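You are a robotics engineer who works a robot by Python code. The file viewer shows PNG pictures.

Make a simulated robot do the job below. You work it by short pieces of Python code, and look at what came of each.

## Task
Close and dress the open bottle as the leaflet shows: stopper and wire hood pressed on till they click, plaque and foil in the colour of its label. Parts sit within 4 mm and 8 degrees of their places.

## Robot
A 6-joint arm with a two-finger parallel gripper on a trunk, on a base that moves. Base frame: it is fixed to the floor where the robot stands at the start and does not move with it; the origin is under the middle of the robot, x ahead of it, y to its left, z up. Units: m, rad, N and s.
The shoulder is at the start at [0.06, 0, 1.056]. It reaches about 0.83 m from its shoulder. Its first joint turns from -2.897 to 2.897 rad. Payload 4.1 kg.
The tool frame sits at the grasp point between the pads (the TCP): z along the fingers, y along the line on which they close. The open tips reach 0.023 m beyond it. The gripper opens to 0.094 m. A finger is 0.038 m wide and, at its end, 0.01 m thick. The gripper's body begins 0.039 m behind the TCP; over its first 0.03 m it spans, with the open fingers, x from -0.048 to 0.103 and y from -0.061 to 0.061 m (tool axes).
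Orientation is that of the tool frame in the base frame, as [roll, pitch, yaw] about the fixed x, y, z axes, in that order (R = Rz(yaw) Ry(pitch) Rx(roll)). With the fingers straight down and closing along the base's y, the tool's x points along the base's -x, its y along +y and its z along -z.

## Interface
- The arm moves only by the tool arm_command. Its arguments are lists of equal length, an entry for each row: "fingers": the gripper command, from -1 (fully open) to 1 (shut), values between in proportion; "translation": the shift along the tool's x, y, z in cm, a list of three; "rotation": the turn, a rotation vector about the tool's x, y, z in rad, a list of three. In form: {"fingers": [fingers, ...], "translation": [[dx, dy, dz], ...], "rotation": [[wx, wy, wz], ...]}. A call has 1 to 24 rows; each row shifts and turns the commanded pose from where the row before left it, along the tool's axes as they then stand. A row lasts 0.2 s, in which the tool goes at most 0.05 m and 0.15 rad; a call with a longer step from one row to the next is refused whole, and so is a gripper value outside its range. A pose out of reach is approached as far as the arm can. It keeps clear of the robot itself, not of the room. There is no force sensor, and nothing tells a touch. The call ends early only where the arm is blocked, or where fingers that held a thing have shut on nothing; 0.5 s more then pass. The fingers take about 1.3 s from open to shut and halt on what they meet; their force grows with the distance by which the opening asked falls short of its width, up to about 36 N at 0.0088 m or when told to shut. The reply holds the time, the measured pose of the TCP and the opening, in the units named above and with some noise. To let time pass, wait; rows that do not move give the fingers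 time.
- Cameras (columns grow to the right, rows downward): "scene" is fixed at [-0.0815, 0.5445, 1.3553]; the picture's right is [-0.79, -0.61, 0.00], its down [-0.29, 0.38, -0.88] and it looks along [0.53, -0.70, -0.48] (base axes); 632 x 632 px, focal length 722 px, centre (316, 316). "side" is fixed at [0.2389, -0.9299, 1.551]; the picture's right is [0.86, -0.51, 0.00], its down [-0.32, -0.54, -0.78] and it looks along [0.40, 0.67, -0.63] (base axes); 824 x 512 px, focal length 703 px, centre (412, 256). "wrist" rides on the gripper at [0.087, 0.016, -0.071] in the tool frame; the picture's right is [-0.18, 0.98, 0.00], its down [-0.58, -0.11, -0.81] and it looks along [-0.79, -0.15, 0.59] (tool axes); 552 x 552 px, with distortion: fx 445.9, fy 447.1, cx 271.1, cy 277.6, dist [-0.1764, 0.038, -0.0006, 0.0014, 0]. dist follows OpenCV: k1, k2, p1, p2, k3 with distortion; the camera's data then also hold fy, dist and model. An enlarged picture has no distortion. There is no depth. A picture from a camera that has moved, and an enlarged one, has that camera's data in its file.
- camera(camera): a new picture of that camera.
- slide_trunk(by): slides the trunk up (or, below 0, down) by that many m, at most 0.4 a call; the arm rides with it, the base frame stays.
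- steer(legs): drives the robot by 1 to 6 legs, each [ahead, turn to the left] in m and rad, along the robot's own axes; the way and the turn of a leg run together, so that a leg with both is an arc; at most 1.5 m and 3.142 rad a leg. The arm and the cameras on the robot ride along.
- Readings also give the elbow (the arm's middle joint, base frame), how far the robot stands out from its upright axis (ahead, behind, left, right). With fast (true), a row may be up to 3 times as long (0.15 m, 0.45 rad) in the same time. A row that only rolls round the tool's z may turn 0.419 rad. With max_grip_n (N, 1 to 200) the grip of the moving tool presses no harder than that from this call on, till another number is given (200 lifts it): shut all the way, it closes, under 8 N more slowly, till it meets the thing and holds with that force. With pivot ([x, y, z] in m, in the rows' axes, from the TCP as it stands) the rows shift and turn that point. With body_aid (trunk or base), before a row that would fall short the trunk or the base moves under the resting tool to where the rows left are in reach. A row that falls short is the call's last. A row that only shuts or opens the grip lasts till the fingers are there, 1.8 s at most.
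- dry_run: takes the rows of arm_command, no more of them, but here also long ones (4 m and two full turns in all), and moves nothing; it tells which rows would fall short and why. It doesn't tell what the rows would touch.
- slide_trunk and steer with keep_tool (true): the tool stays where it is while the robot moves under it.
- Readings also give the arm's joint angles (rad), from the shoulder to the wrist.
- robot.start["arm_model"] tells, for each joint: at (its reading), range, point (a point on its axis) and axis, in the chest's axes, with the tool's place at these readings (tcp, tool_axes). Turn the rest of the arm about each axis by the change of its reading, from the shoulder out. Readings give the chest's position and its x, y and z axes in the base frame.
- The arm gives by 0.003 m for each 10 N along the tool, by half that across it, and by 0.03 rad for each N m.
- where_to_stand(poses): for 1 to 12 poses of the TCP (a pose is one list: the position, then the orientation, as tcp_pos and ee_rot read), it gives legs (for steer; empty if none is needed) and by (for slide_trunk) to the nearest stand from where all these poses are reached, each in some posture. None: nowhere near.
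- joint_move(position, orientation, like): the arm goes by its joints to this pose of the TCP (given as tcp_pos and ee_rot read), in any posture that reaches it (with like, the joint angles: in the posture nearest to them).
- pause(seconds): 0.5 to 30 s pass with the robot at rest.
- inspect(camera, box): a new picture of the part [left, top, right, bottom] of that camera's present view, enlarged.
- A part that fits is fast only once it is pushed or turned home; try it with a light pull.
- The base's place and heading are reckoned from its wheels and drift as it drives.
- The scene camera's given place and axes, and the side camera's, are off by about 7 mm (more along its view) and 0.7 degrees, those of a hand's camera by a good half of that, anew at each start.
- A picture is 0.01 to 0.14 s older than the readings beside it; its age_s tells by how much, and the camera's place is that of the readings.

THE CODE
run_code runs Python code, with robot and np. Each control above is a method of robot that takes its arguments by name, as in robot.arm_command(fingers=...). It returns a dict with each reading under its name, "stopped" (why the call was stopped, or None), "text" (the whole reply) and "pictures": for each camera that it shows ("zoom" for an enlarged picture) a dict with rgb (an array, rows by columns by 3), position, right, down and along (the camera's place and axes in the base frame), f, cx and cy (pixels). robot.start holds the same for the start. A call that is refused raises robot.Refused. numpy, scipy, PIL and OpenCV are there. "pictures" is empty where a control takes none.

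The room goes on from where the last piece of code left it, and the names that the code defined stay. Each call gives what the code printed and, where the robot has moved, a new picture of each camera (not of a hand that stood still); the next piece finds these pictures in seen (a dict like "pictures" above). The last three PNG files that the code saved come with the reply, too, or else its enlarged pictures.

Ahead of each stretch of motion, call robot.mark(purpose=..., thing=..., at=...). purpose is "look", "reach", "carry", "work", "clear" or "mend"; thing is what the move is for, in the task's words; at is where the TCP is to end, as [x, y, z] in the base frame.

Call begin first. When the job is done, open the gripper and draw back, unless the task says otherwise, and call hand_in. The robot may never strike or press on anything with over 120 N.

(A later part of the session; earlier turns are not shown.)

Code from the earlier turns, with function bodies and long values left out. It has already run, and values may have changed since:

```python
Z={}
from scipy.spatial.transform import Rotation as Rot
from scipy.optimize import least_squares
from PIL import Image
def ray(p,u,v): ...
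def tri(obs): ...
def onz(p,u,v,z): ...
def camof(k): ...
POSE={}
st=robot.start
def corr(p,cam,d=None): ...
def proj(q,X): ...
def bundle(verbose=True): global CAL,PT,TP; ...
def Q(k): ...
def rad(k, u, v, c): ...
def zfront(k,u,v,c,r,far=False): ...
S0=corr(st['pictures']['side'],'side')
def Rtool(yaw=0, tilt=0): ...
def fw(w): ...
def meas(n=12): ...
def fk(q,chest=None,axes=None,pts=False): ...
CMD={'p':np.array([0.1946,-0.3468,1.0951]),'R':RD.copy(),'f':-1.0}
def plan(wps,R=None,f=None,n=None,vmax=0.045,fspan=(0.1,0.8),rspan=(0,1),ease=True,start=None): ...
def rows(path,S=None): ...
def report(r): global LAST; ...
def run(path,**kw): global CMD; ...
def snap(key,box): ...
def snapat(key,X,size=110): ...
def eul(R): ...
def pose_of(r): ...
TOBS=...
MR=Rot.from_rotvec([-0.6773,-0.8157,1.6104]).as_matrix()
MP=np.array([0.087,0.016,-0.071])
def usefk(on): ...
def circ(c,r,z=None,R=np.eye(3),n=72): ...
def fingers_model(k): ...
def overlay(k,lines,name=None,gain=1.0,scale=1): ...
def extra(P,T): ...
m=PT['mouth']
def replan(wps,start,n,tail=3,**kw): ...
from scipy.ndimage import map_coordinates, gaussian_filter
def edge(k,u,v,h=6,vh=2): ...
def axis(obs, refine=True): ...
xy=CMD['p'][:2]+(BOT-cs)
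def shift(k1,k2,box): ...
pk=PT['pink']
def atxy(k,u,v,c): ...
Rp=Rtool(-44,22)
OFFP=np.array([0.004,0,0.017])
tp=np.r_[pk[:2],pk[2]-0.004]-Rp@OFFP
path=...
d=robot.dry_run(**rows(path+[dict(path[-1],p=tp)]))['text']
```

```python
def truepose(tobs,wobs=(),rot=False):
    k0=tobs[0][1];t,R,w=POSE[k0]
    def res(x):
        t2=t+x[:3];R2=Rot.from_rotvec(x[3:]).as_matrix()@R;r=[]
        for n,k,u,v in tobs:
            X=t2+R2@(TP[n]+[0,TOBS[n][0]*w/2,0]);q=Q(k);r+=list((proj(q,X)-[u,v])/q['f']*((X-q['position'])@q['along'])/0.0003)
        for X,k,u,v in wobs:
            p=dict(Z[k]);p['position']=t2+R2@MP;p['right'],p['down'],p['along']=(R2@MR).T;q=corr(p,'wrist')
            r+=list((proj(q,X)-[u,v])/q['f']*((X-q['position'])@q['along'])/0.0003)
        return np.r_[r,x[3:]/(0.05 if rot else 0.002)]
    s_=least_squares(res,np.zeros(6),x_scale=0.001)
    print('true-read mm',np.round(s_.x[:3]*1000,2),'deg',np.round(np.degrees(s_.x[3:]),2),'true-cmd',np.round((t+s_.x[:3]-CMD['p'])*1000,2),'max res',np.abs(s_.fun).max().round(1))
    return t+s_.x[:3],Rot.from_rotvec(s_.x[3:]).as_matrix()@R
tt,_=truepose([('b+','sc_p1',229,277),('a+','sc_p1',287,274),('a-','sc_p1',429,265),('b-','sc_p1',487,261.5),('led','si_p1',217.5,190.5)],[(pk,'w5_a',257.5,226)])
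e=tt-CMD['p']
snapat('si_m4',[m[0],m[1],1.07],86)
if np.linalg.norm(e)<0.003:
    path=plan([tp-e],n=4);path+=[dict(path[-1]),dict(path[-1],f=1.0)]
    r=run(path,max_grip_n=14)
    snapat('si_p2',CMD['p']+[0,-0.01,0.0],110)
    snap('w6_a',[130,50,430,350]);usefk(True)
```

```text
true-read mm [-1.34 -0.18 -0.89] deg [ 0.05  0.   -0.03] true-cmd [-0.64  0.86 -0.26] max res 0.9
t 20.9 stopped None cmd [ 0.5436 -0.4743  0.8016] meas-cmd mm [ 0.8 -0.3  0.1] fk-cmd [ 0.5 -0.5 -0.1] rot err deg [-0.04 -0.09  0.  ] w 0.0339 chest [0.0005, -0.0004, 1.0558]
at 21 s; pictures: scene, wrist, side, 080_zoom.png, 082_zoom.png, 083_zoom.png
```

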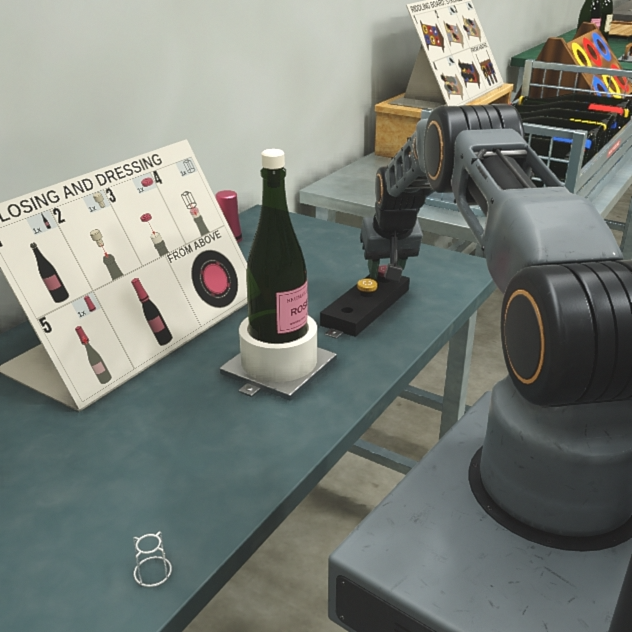

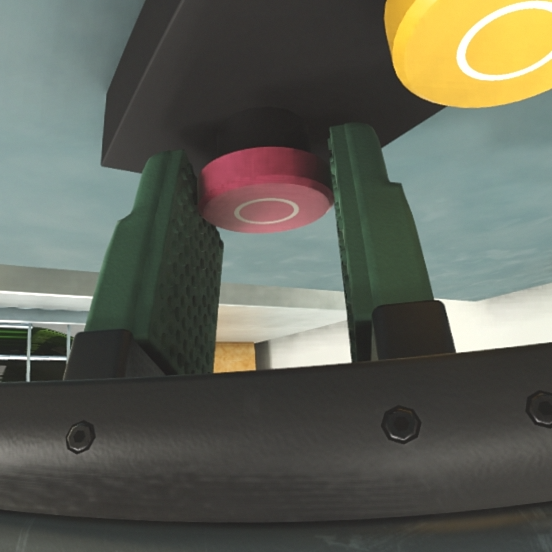

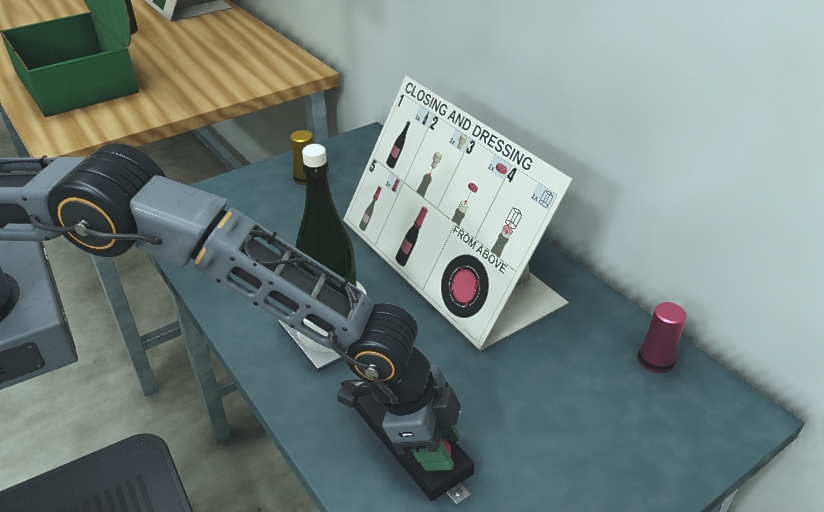

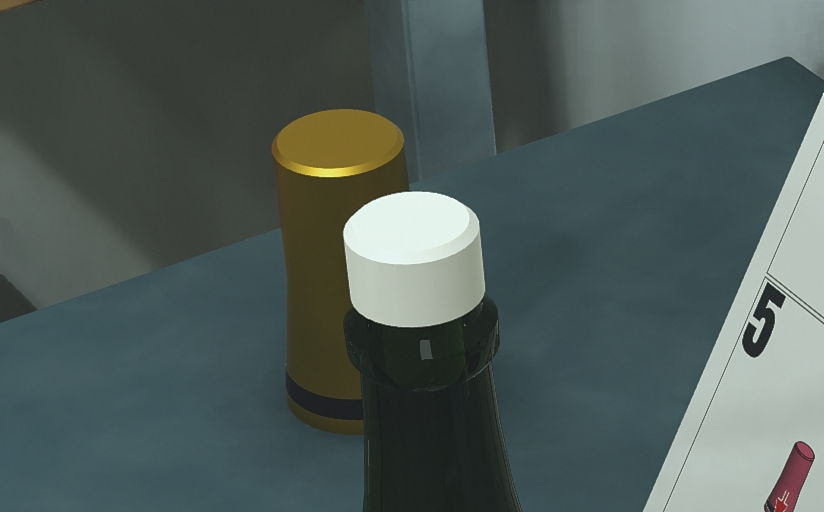

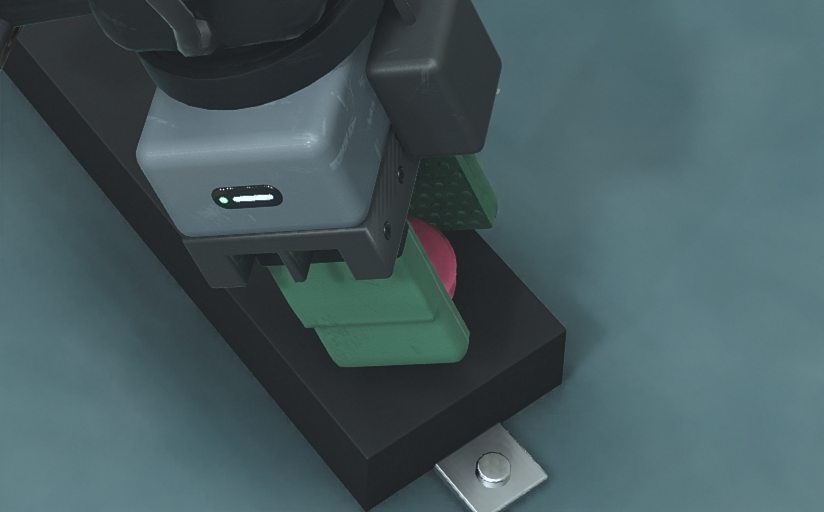

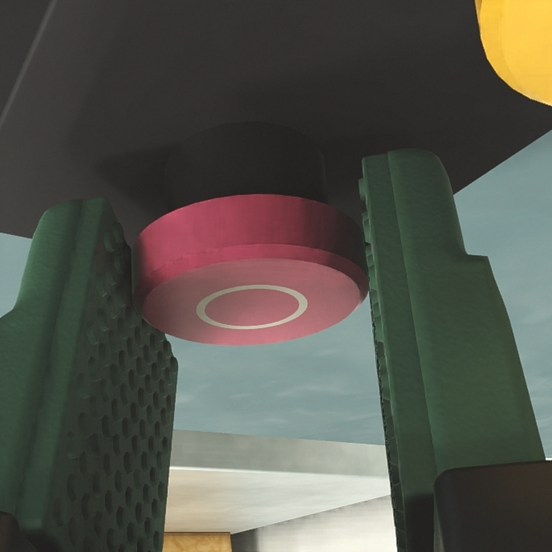

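```python
cs1=axis([('sc_m4',(250.5,300),(381.5,297)),('si_m4',(344.5,245),(480,236))])
cs2=axis([('sc_m4',(253.5,352),(382.5,350)),('si_m4',(349.5,288),(484.5,282))])
top,_=tri([(Q('sc_m4'),315,280.5),(Q('si_m4'),410.5,222)]);print(top,_)
Rq=Rtool(0,22)
tq=np.r_[cs1,top[2]+0.007+0.004]-Rq@OFFP;print(tq)
robot.mark(purpose='carry',thing='pink plaque',at=[float(tq[0]),float(tq[1]),float(tq[2]-0.013)])
p1=[dict(CMD,p=CMD['p']+[0,0,d]) for d in (0.004,0.014,0.034)]
c0=p1[-1]['p']
p2=replan([[c0[0]-0.003,c0[1]+0.015,0.90],[tq[0],-0.34,1.12],[tq[0],tq[1]-0.01,1.15],tq],p1[-1],14,R=Rq,rspan=(0.1,0.85))
path=p1+p2
print(np.array([e['p'] for e in path]));d=robot.dry_run(**rows(path))['text'];print(d)
if d.startswith('every'):
    r=run(path)
    snapat('sc_q1',[m[0],m[1],1.09],106)
    snapat('si_q1',[m[0],m[1],1.10],86)
    snap('w7_a',[130,0,430,300]);usefk(True)
```

```text
[ 539.62 -168.76] res [ 0. -0.] [('sc_m4', np.float64(250.5), np.float64(381.1), (14.9, 1.0737)), ('si_m4', np.float64(344.4), np.float64(480.3), (15.0, 1.0739))]
    [ 539.61 -168.87] res [-0.  0.] [('sc_m4', np.float64(253.1), np.float64(382.3), (14.9, 1.0614)), ('si_m4', np.float64(349.5), np.float64(485.0), (15.0, 1.0629))]
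[ 0.5396 -0.1686  1.0781] [0.1, 0.1]
[ 0.537  -0.1688  1.1063]
[[ 0.5436 -0.4743  0.8056]
 [ 0.5436 -0.4743  0.8156]
 [ 0.5436 -0.4743  0.8356]
 [ 0.5419 -0.4646  0.8741]
 [ 0.5407 -0.4501  0.9111]
 [ 0.5399 -0.4328  0.947 ]
 [ 0.5392 -0.4145  0.9823]
 [ 0.5386 -0.3956  1.0173]
 [ 0.5381 -0.3745  1.0509]
 [ 0.5376 -0.3495  1.0818]
 [ 0.5372 -0.3199  1.1083]
 [ 0.537  -0.2852  1.1276]
 [ 0.537  -0.2467  1.1372]
 [ 0.537  -0.2072  1.1411]
 [ 0.537  -0.1766  1.1311]
 [ 0.537  -0.1701  1.1124]
 [ 0.537  -0.1688  1.1063]]
every row is in reach
t 24.7 stopped None cmd [ 0.537  -0.1688  1.1063] meas-cmd mm [ 0.7 -0.1 -0.2] fk-cmd [ 0.4 -0.3 -0.4] rot err deg [ 0.19 -0.06 -0.04] w 0.0335 chest [0.0005, -0.0004, 1.0558]
at 25 s; pictures: scene, wrist, side, 087_zoom.png, 088_zoom.png, 089_zoom.png
```

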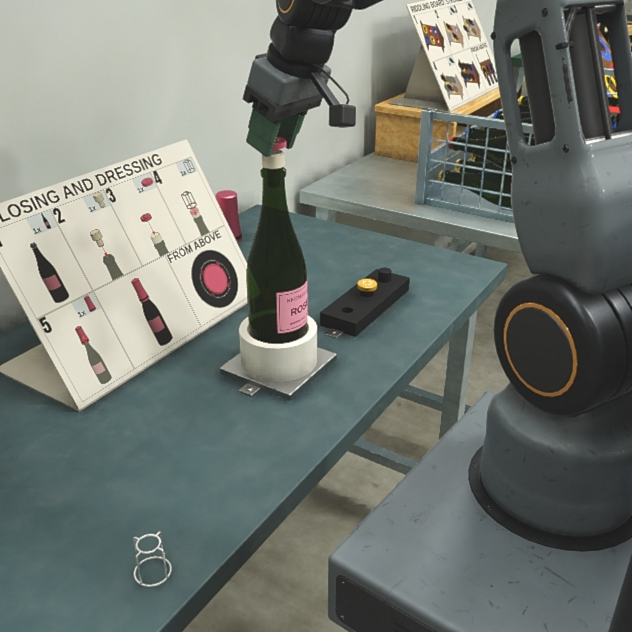

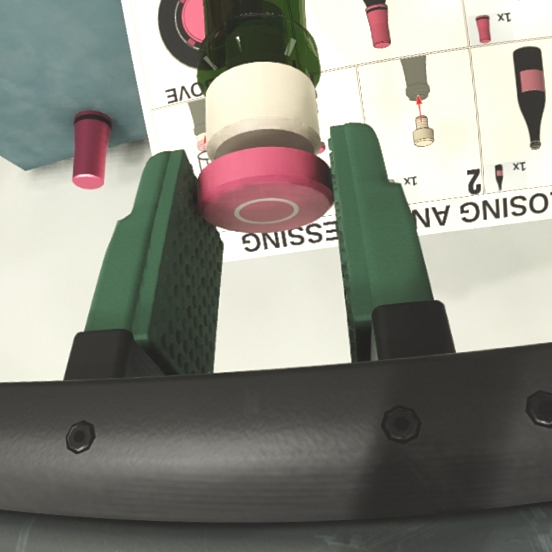

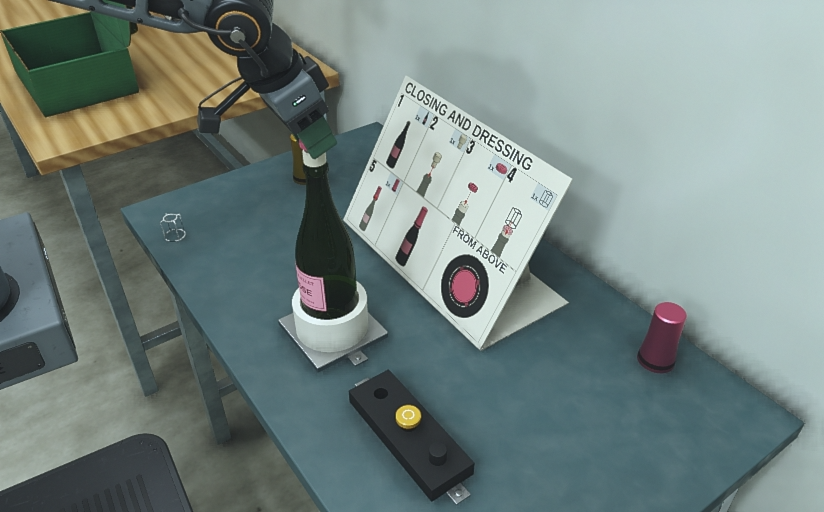

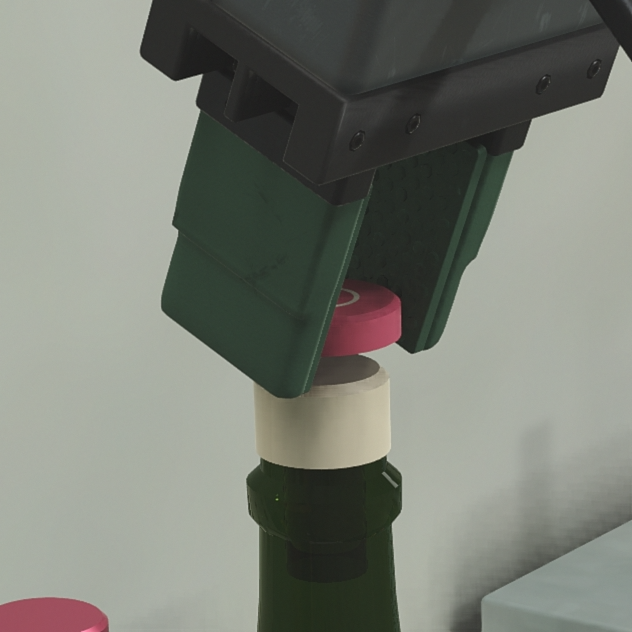

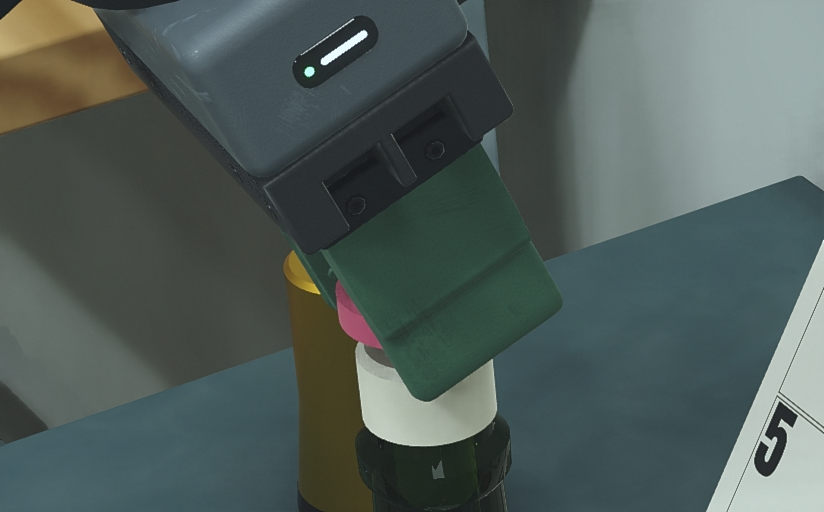

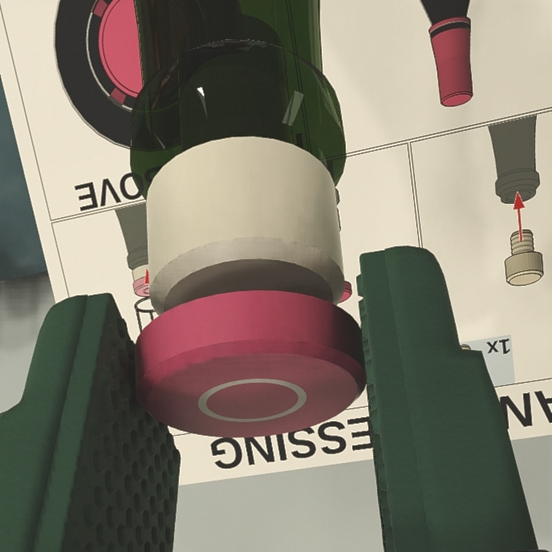

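```python
def axis1(obs,r,c0):
    E=[(k,)+edge(k,u,v,4,1) for k,u,v in obs]
    def dist(k,u,v,c):
        o,d=ray(Q(k),u,v);n=np.array([-d[1],d[0]]);return abs(n@(c-o[:2]))/np.linalg.norm(n)
    s_=least_squares(lambda c:[(dist(*e,c)-r)*1000 for e in E],np.array(c0[:2]),x_scale=0.001)
    print('   ',np.round(s_.x*1000,2),np.round(s_.fun,2),[round(e[1],1) for e in E]);return s_.x
cp=axis1([('sc_q1',401,320),('si_q1',337.5,308)],0.017,cs1)
cs3=axis([('sc_q1',(254.5,395),(390,392)),('si_q1',(358,380),(495,378))])
print((cp-cs3)*1000)
print('wrist stopper',rad('w7_a',*edge('w7_a',147,235),cs3),rad('w7_a',*edge('w7_a',341.5,235),cs3))
print('wrist plaque',rad('w7_a',*edge('w7_a',135,360,3),cs3),rad('w7_a',*edge('w7_a',364,350,3),cs3),'ring',rad('w7_a',197.5,404,cs3),rad('w7_a',307,398,cs3))
print('plaque bottom',zfront('sc_q1',340,355.5,cp,0.017),zfront('sc_q1',385,347,cp,0.017),zfront('si_q1',370,345,cp,0.017))
```

```text
[ 538.83 -169.1 ] [-0. -0.] [np.float64(401.2), np.float64(337.6)]
    [ 539.6  -168.81] res [ 0. -0.] [('sc_q1', np.float64(254.2), np.float64(389.9), (15.0, 1.0723)), ('si_q1', np.float64(358.0), np.float64(494.6), (15.1, 1.0699))]
[-0.7783 -0.2838]
wrist stopper (14.6, 1.0656) (15.3, 1.0681)
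wrist plaque (17.1, 1.0869) (16.8, 1.0878) ring (8.2, 1.0935) (8.0, 1.0937)
plaque bottom 1.0859 1.0858 1.0864
at 25 s; pictures: none, as the robot has not moved
```

```python
xy=CMD['p'][:2]+[0.00075,0.0004];z0=CMD['p'][2]
robot.mark(purpose='carry',thing='pink plaque',at=[float(xy[0]),float(xy[1]),float(z0-0.015)])
r=run([dict(CMD,p=np.r_[xy,z0-d]) for d in (0.002,0.005,0.008,0.011,0.0135,0.0153)])
snapat('sc_post',pk,106)
snapat('sc_q2',[m[0],m[1],1.09],106)
snap('w8_a',[130,0,430,300]);usefk(True)
print('gripper',shift('sc_q1','sc_q2',(150,200,300,330)))
```

```text
t 26.1 stopped None cmd [ 0.5377 -0.1684  1.091 ] meas-cmd mm [ 0.3 -0.8  2.6] fk-cmd [-0.  -1.   2.4] rot err deg [ 0.07 -0.3  -0.18] w 0.0335 chest [0.0003, -0.0003, 1.0558]
gripper (1, 63, 0.995)
at 26 s; pictures: scene, wrist, side, 092_zoom.png, 093_zoom.png, 094_zoom.png
```

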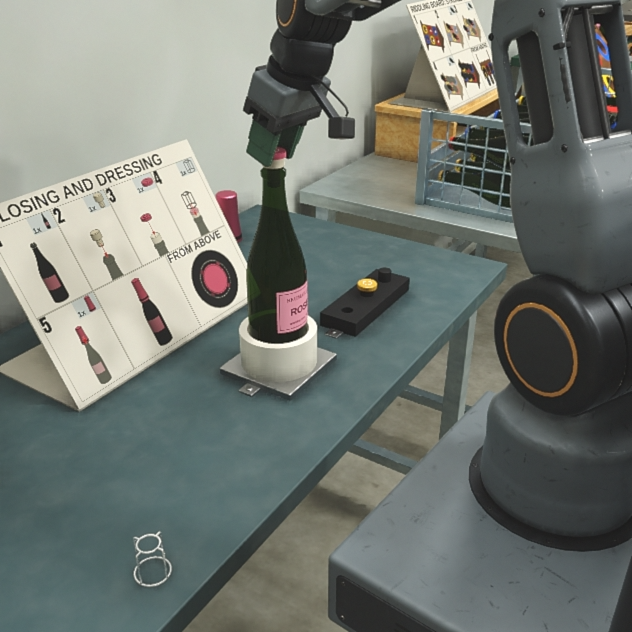

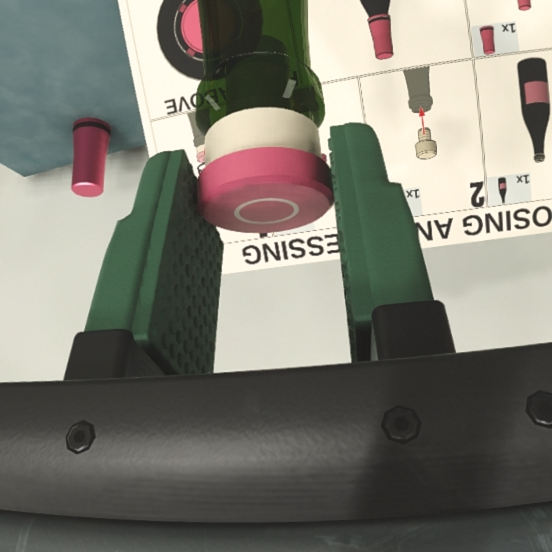

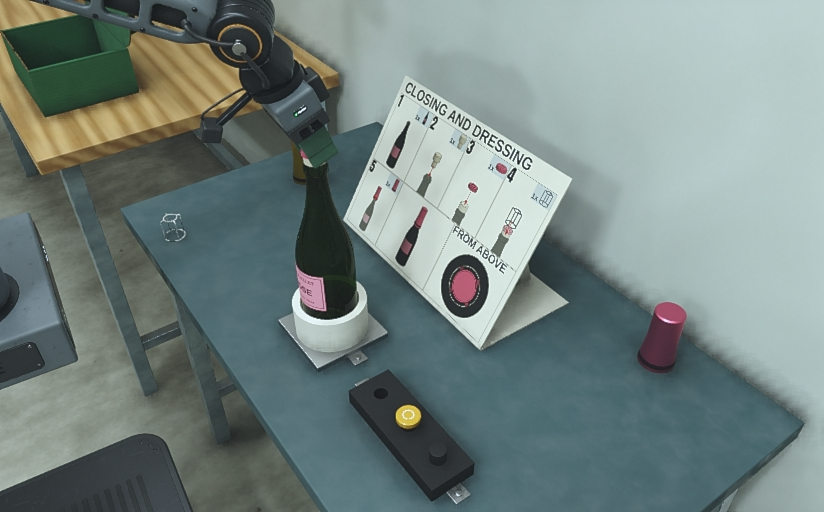

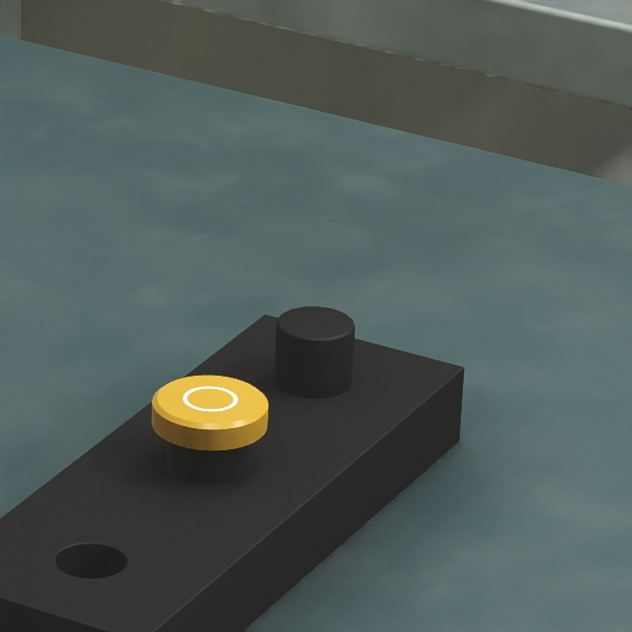

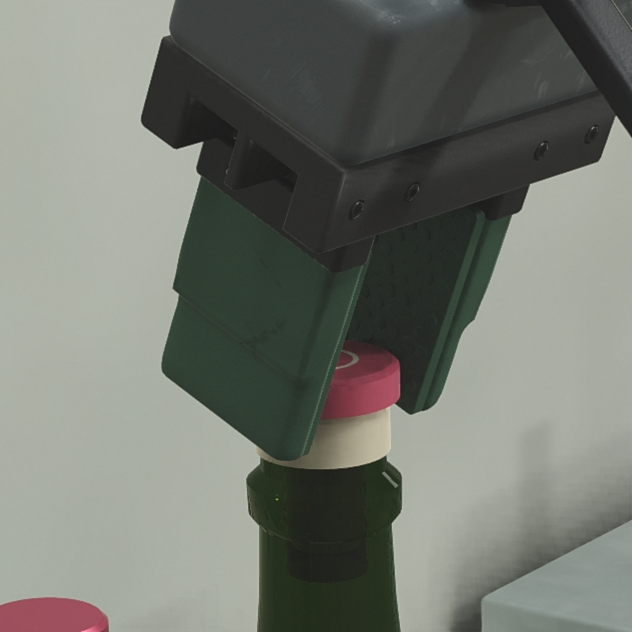

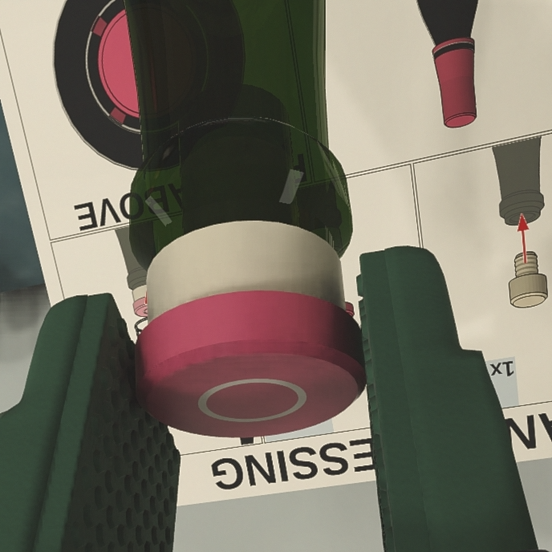

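```python
zb=zfront('sc_q2',345,417,cs3,0.017);print('plaque bottom',zb,'post top',rad('sc_post',315,322,pk),'plaque top on post',pk[2])
h=(PT['hoodtop']+PT['hoodbot'])/2;ZT=PT['tFLb'][2];print(h,ZT)
A=[]
for k,u,v in [('sc_hood',241,471),('sc_hood',406,431),('si_hood',349,349),('si_hood',464,354),('si_hood',503,282),('si_hood',390,279)]:
    X=onz(Q(k),u,v,PT['hoodbot'][2])-h;A.append(np.degrees(np.arctan2(X[1],X[0]))%90)
for k,u,v in [('sc_hood',226,186),('sc_hood',336,162),('sc_hood',348,239),('sc_hood',240,264),('si_hood',335,194),('si_hood',414,197),('si_hood',441,151),('si_hood',363,147)]:
    X=onz(Q(k),u,v,PT['hoodtop'][2])-h;A.append(np.degrees(np.arctan2(X[1],X[0]))%90)
print(np.round(A,1));hy=float(np.median(A))
def az(k,u,v,c,r):
    o,d=ray(Q(k),u,v);z=zfront(k,u,v,c,r);X=o+d*(z-o[2])/d[2];return np.degrees(np.arctan2(X[1]-c[1],X[0]-c[0]))%360
print('label',rad('sc_base',174,230,cs3),az('sc_base',305,284,cs3,0.044),az('si_base',367,183,cs3,0.044))
assert zb<1.0728
fo=fw(0.062)
robot.mark(purpose='clear',thing='pink plaque',at=[float(xy[0]),float(xy[1]),1.13])
p0=[dict(CMD,p=CMD['p']+[0,0,0.001])];p0+=[dict(p0[-1],f=fo)]
p0+=[dict(p0[-1],p=np.r_[xy[0]-dx,xy[1],z]) for dx,z in ((0,1.098),(0.001,1.112),(0.004,1.13))]
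Rh=Rtool(hy,0)
p2=replan([[xy[0]-0.02,xy[1]+0.02,1.16],[0.44,0.06,1.10],[h[0],h[1],0.95],[h[0],h[1],0.86],[h[0],h[1],0.82]],p0[-1],17,R=Rh,rspan=(0.15,0.85))
print(np.array([e['p'] for e in p2]))
d=robot.dry_run(**rows(p0+p2))['text'];print(d)
if d.startswith('every'):
    r=run(p0)
    robot.mark(purpose='reach',thing='wire hood',at=[float(h[0]),float(h[1]),0.775])
    r=run(p2)
    snapat('sc_q3',[m[0],m[1],1.07],106);snapat('si_q3',[m[0],m[1],1.07],86)
    snapat('sc_d1',[h[0],h[1],0.82],170)
    snapat('si_d1',[h[0],h[1],0.82],100)
    snap('w9_a',[130,0,430,300]);usefk(True)
    def hood_model(c,zb,yaw):
        L=[circ(c,0.019,zb),circ(c,0.0117,zb+0.0413)]
        for a in np.radians(yaw+np.arange(4)*90):
            e=np.array([np.cos(a),np.sin(a)]);L.append(np.array([np.r_[c[:2]+0.019*e,zb],np.r_[c[:2]+0.0188*e,zb+0.039],np.r_[c[:2]+0.0117*e,zb+0.0413]]))
        return L
    for k in ('sc_d1','si_d1','w9_a'): overlay(k,fingers_model(k)+hood_model(h,PT['hoodbot'][2],hy))
```

```text
plaque bottom 1.072 post top (0.2, 0.7861) plaque top on post 0.788105458601055
[0.3932 0.2172 0.762 ] 0.7404341698186707
[ 9.6  9.5  7.6  9.5 13.  10.  10.   9.4 10.7 10.3  9.3 10.   8.8  9.9]
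label (43.5, 0.8245) 129.34227616092372 239.2391635072345
[[ 0.5171 -0.1413  1.1496]
 [ 0.5022 -0.1055  1.1455]
 [ 0.489  -0.0712  1.1375]
 [ 0.4758 -0.0359  1.1275]
 [ 0.463  -0.001   1.1152]
 [ 0.451   0.0329  1.0999]
 [ 0.4398  0.0655  1.0816]
 [ 0.43    0.0955  1.0613]
 [ 0.4207  0.1251  1.0374]
 [ 0.4124  0.1527  1.0111]
 [ 0.4047  0.1786  0.9829]
 [ 0.398   0.2012  0.9518]
 [ 0.3937  0.2158  0.9176]
 [ 0.3932  0.2172  0.8786]
 [ 0.3932  0.2172  0.8456]
 [ 0.3932  0.2172  0.826 ]
 [ 0.3932  0.2172  0.82  ]]
every row is in reach
t 27.9 stopped None cmd [ 0.5337 -0.1684  1.13  ] meas-cmd mm [-0.5 -0.   0.4] fk-cmd [-0.8 -0.2  0.2] rot err deg [ 0.11 -0.26 -0.04] w 0.0618 chest [0.0003, -0.0003, 1.0558]
t 31.6 stopped None cmd [0.3932 0.2172 0.82  ] meas-cmd mm [ 0.4  0.  -1.2] fk-cmd [ 0.1 -0.2 -1.4] rot err deg [-0.06 -0.07 -0.03] w 0.0618 chest [0.0005, -0.0002, 1.0558]
at 32 s; pictures: scene, wrist, side, ov_sc_d1.png, ov_si_d1.png, ov_w9_a.png
```

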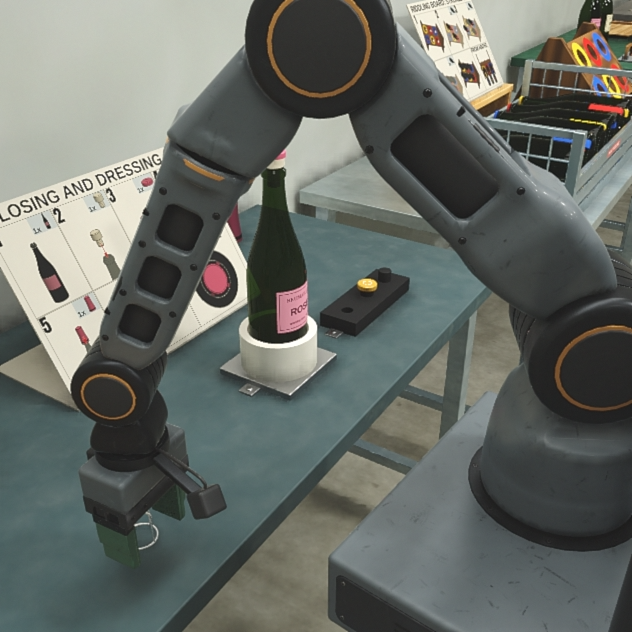

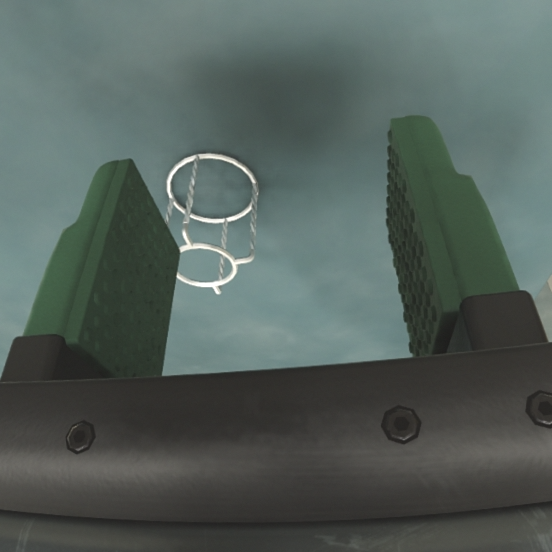

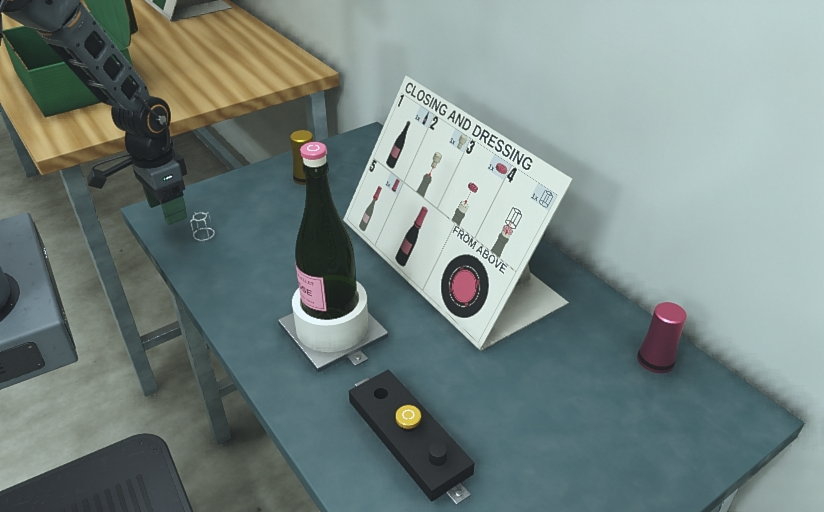

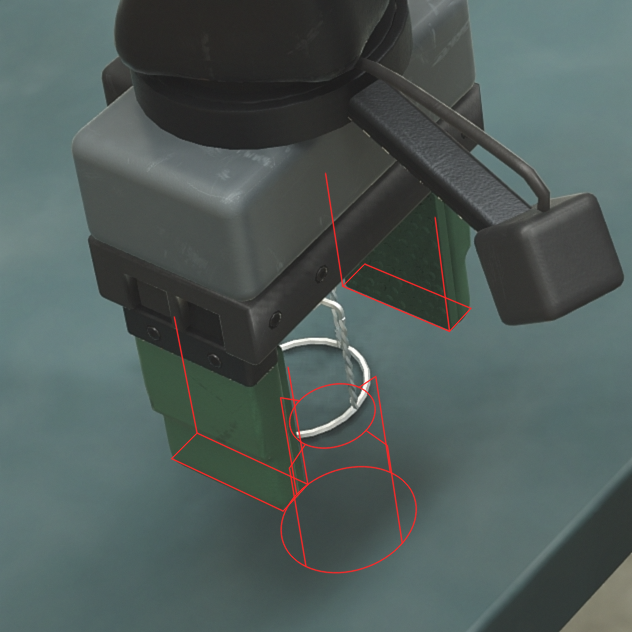

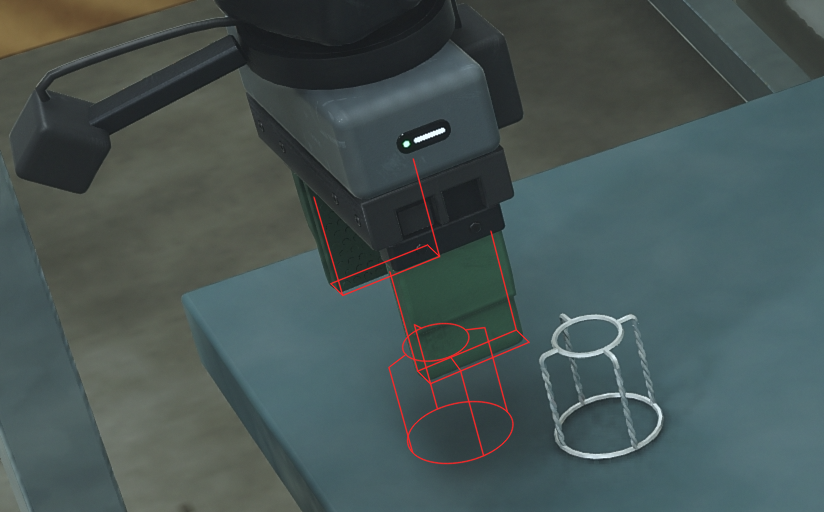

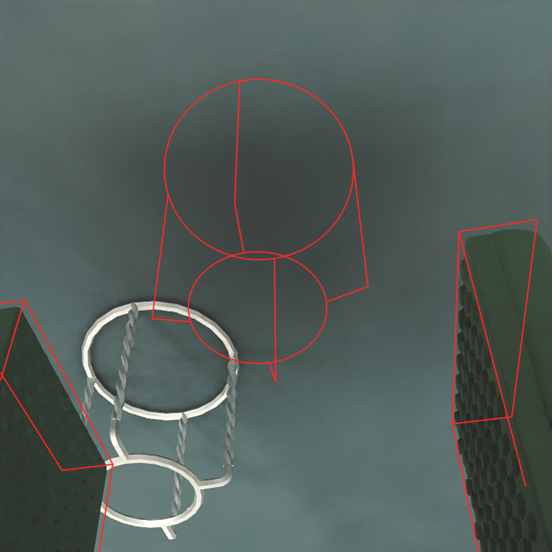

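```python
snap('si_hood2',[153,196,253,258]);snap('w9_b',[125,135,295,305]);usefk(True)
Image.fromarray(Z['si_q3']['rgb']).save('a.png');Image.fromarray(Z['si_hood2']['rgb']).save('b.png');Image.fromarray(Z['w9_b']['rgb']).save('c.png')
print(onz(Q('si_d1'),608,426,PT['hoodbot'][2]),onz(Q('si_d1'),587,336,PT['hoodtop'][2]))
```

```text
[0.4415 0.1923 0.7414] [0.4417 0.1922 0.7827]
at 32 s; pictures: a.png, b.png, c.png
```

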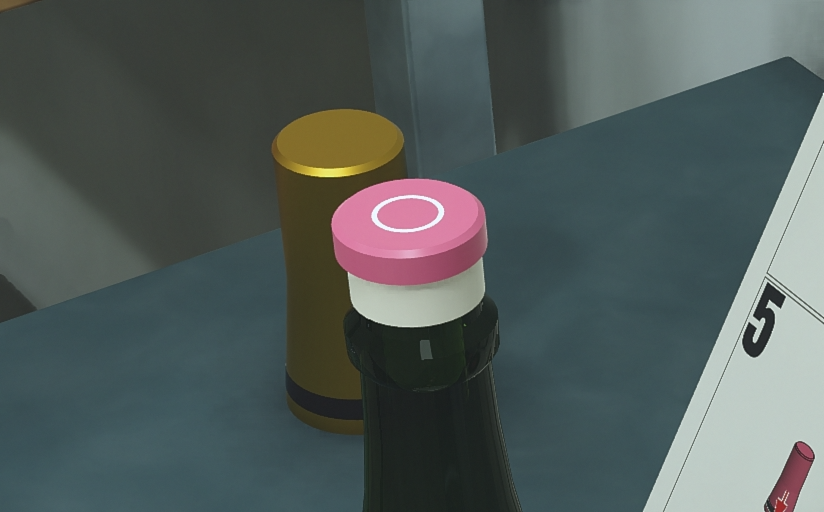

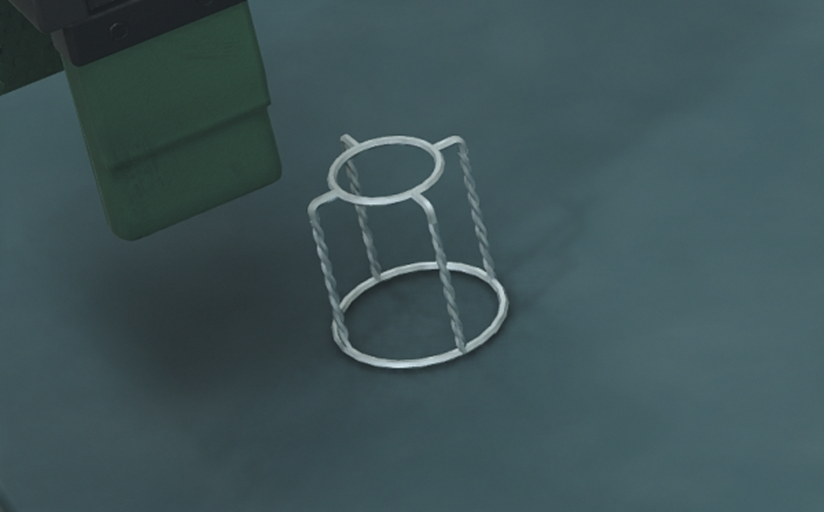

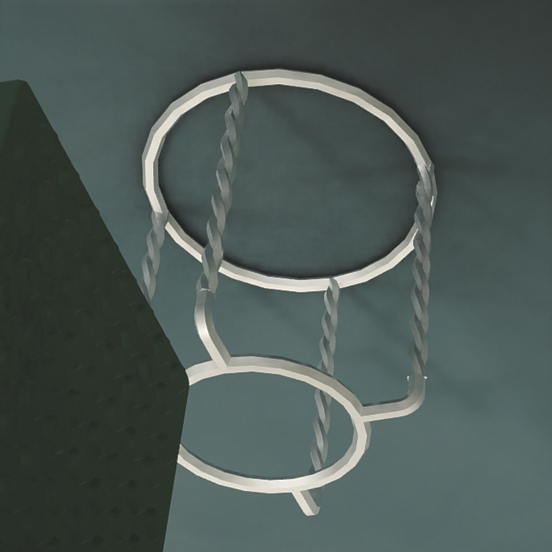

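```python
from scipy.optimize import minimize
def bright(k,sig=2.0):
    g=Z[k]['rgb'].astype(float).min(2);return gaussian_filter(g,sig)-gaussian_filter(g,8)
def fit_hood(keys,c0):
    B={k:bright(k) for k in keys};Qs={k:Q(k) for k in keys}
    def f(x):
        c=x[:2]/1000;P=[circ(c,0.019,PT['hoodbot'][2]),circ(c,0.0117,PT['hoodtop'][2])]
        for a in np.radians(x[2]+np.arange(4)*90):
            P.append(np.array([np.r_[c+rr*np.array([np.cos(a),np.sin(a)]),PT['hoodtop'][2]] for rr in np.linspace(0.013,0.017,6)]))
        P=np.vstack(P);return -sum(map_coordinates(B[k],(proj(Qs[k],P)-0.5).T[::-1],order=1).sum() for k in keys)
    x0=np.r_[np.array(c0[:2])*1000,c0[2]]
    s_=minimize(f,x0,method='Nelder-Mead',options=dict(initial_simplex=np.vstack([x0,x0+np.diag([0.6,0.6,2])])))
    print(keys,s_.x,s_.fun);return s_.x
a1=fit_hood(['si_hood2'],[0.4416,0.1922,12]);a2=fit_hood(['sc_d1'],[0.4416,0.1922,12]);a3=fit_hood(['w9_a'],[0.4416,0.1922,12])
tt,RR=truepose([('b+','sc_d1',276,320),('a+','sc_d1',321.5,273),('f++','sc_d1',214,360),('f-+','sc_d1',153,332),('led','si_d1',406.5,144),('f--','si_d1',476,226)])
h=np.r_[a1[:2]/1000,0.762];hy=a1[2]
for k in ('sc_d1','si_hood2','w9_b'): overlay(k,hood_model(h,PT['hoodbot'][2],hy))
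```

```text
['si_hood2'] [441.9394 192.5127  12.4307] -8329.881205543432
['sc_d1'] [442.3727 191.7296  12.0937] -3216.5166580624787
['w9_a'] [443.8707 191.199   12.3784] -8905.711531493615
true-read mm [-0.84  0.7  -0.04] deg [-0.   -0.04  0.02] true-cmd [-0.47  0.75 -1.29] max res 1.1
at 32 s; pictures: ov_sc_d1.png, ov_si_hood2.png, ov_w9_b.png
```

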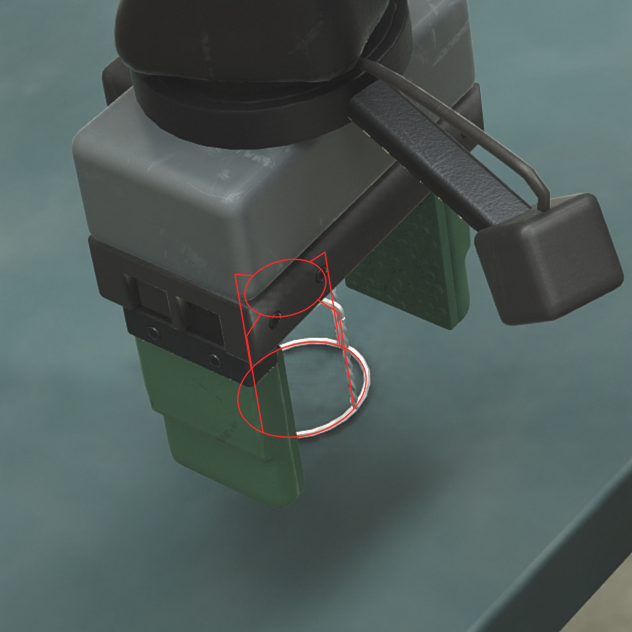

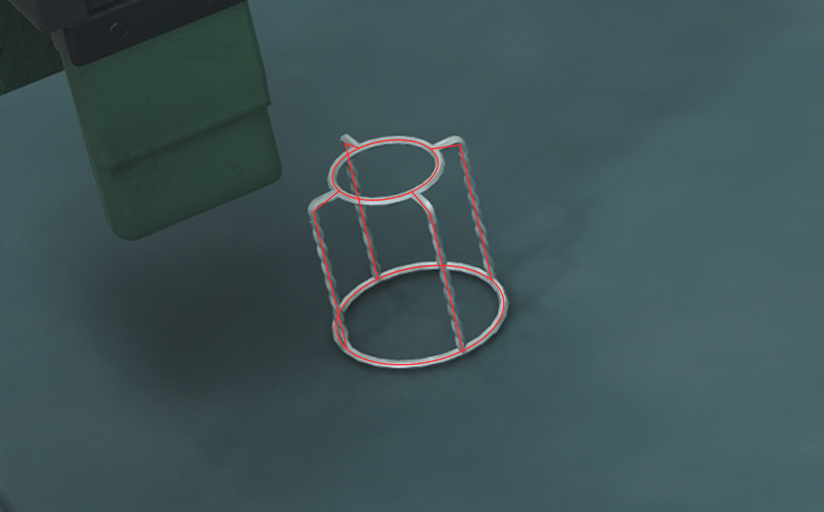

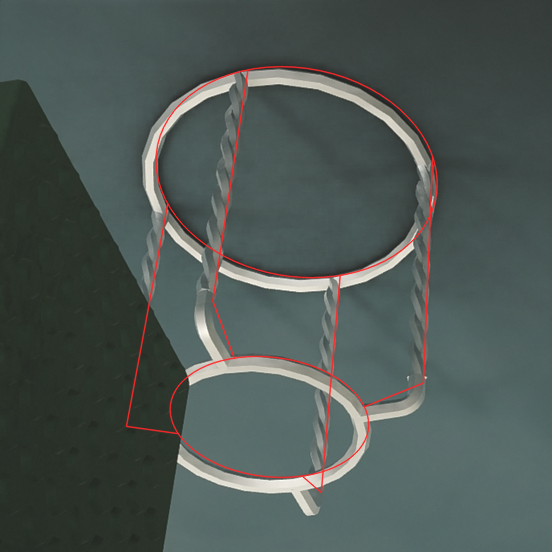

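```python
hy=12.3;Rh=Rtool(hy,0);th=np.array([0.4427,0.1915,0.775])
robot.mark(purpose='reach',thing='wire hood',at=[float(x) for x in th])
path=plan([[th[0]-0.004,th[1]+0.002,0.822],[th[0],th[1],0.814],th],R=Rh,rspan=(0,0.5),n=8)
print(np.array([e['p'] for e in path]))
r=run(path)
snapat('sc_d2',[h[0],h[1],0.78],130)
snapat('si_d2',[h[0],h[1],0.79],100)
snap('w10_a',[100,80,450,430]);usefk(True)
h=np.array([0.4423,0.192,0.762])
for k in ('sc_d2','si_d2','w10_a'): overlay(k,hood_model(h,PT['hoodbot'][2],hy))
```

```text
[[0.3963 0.2156 0.8201]
 [0.4056 0.2108 0.8205]
 [0.421  0.2027 0.8211]
 [0.4364 0.1947 0.8203]
 [0.4424 0.1916 0.8063]
 [0.4427 0.1915 0.7889]
 [0.4427 0.1915 0.7785]
 [0.4427 0.1915 0.775 ]]
t 33.5 stopped None cmd [0.4427 0.1915 0.775 ] meas-cmd mm [ 1.4 -0.5  0.6] fk-cmd [ 1.1 -0.7  0.4] rot err deg [-0.03 -0.04 -0.17] w 0.0618 chest [0.0006, -0.0003, 1.0558]
at 34 s; pictures: scene, wrist, side, ov_sc_d2.png, ov_si_d2.png, ov_w10_a.png
```

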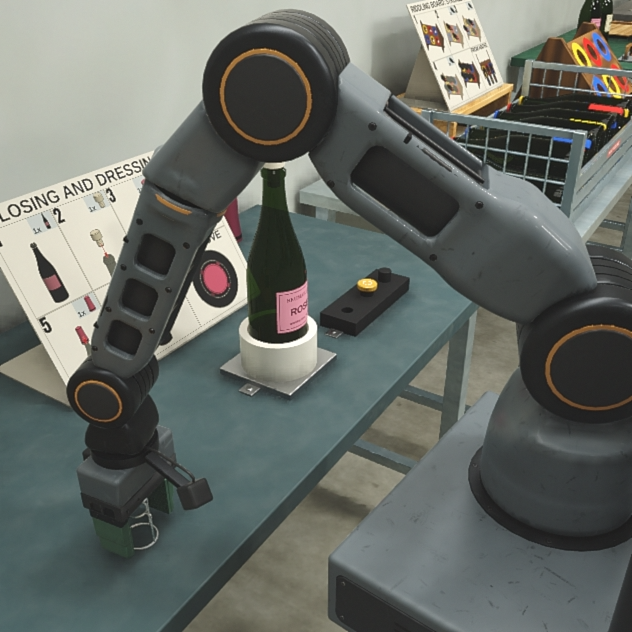

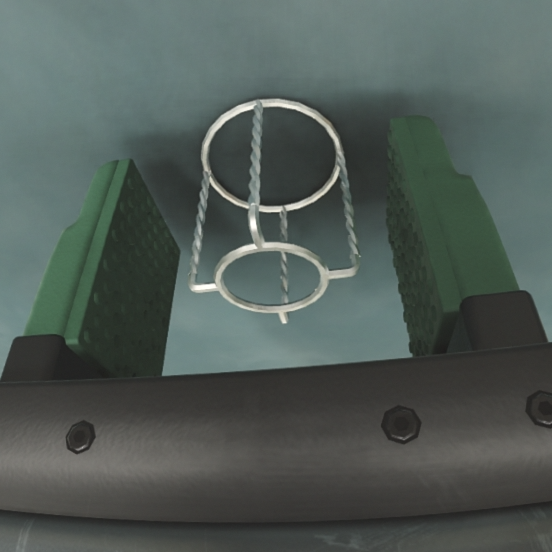

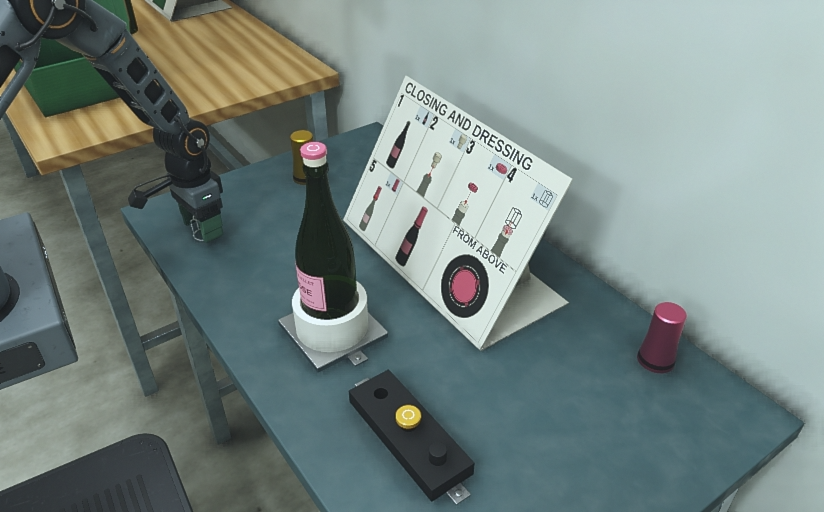

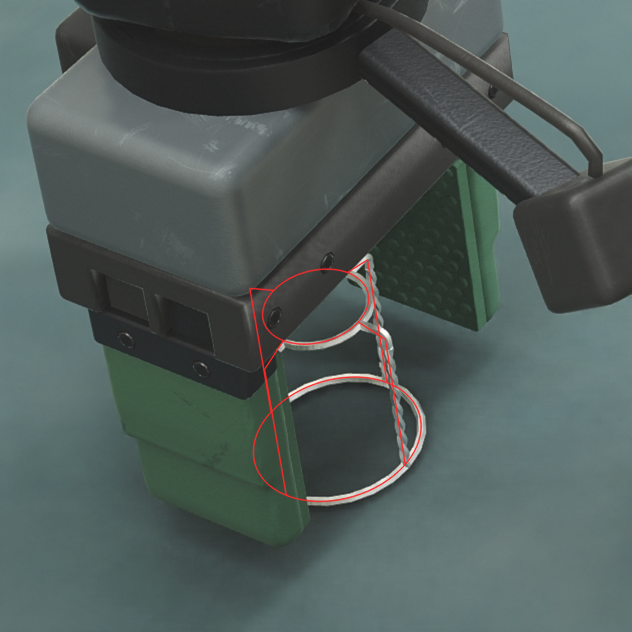

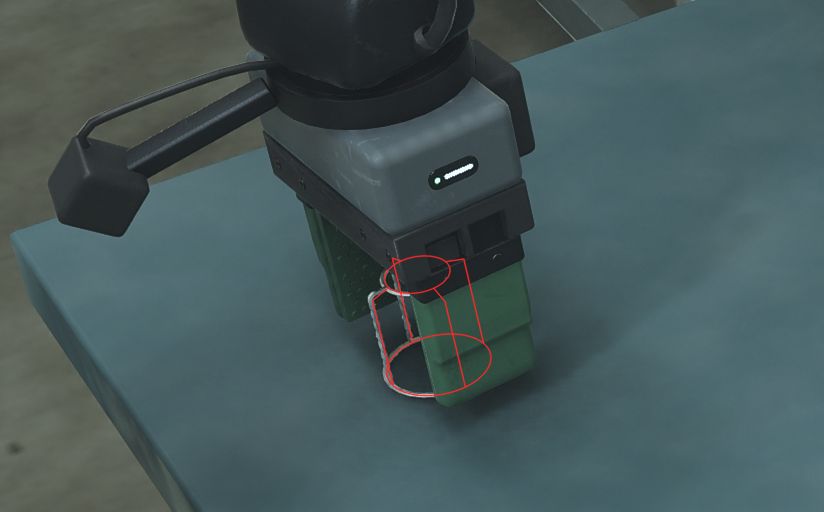

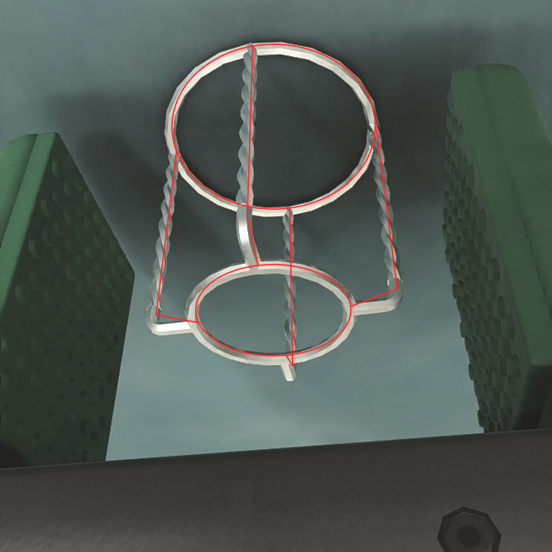

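```python
r=run([dict(CMD,f=1.0)],max_grip_n=18)
snap('w11_a',[100,80,450,430]);usefk(True)
snapat('sc_d3',[h[0],h[1],0.78],130)
```

```text
t 35.2 stopped None cmd [0.4427 0.1915 0.775 ] meas-cmd mm [1.6 0.2 0.1] fk-cmd [ 1.3 -0.  -0.1] rot err deg [-0.01 -0.1  -0.23] w 0.0396 chest [0.0005, -0.0003, 1.0558]
at 35 s; pictures: scene, wrist, side, 113_zoom.png, 114_zoom.png
```

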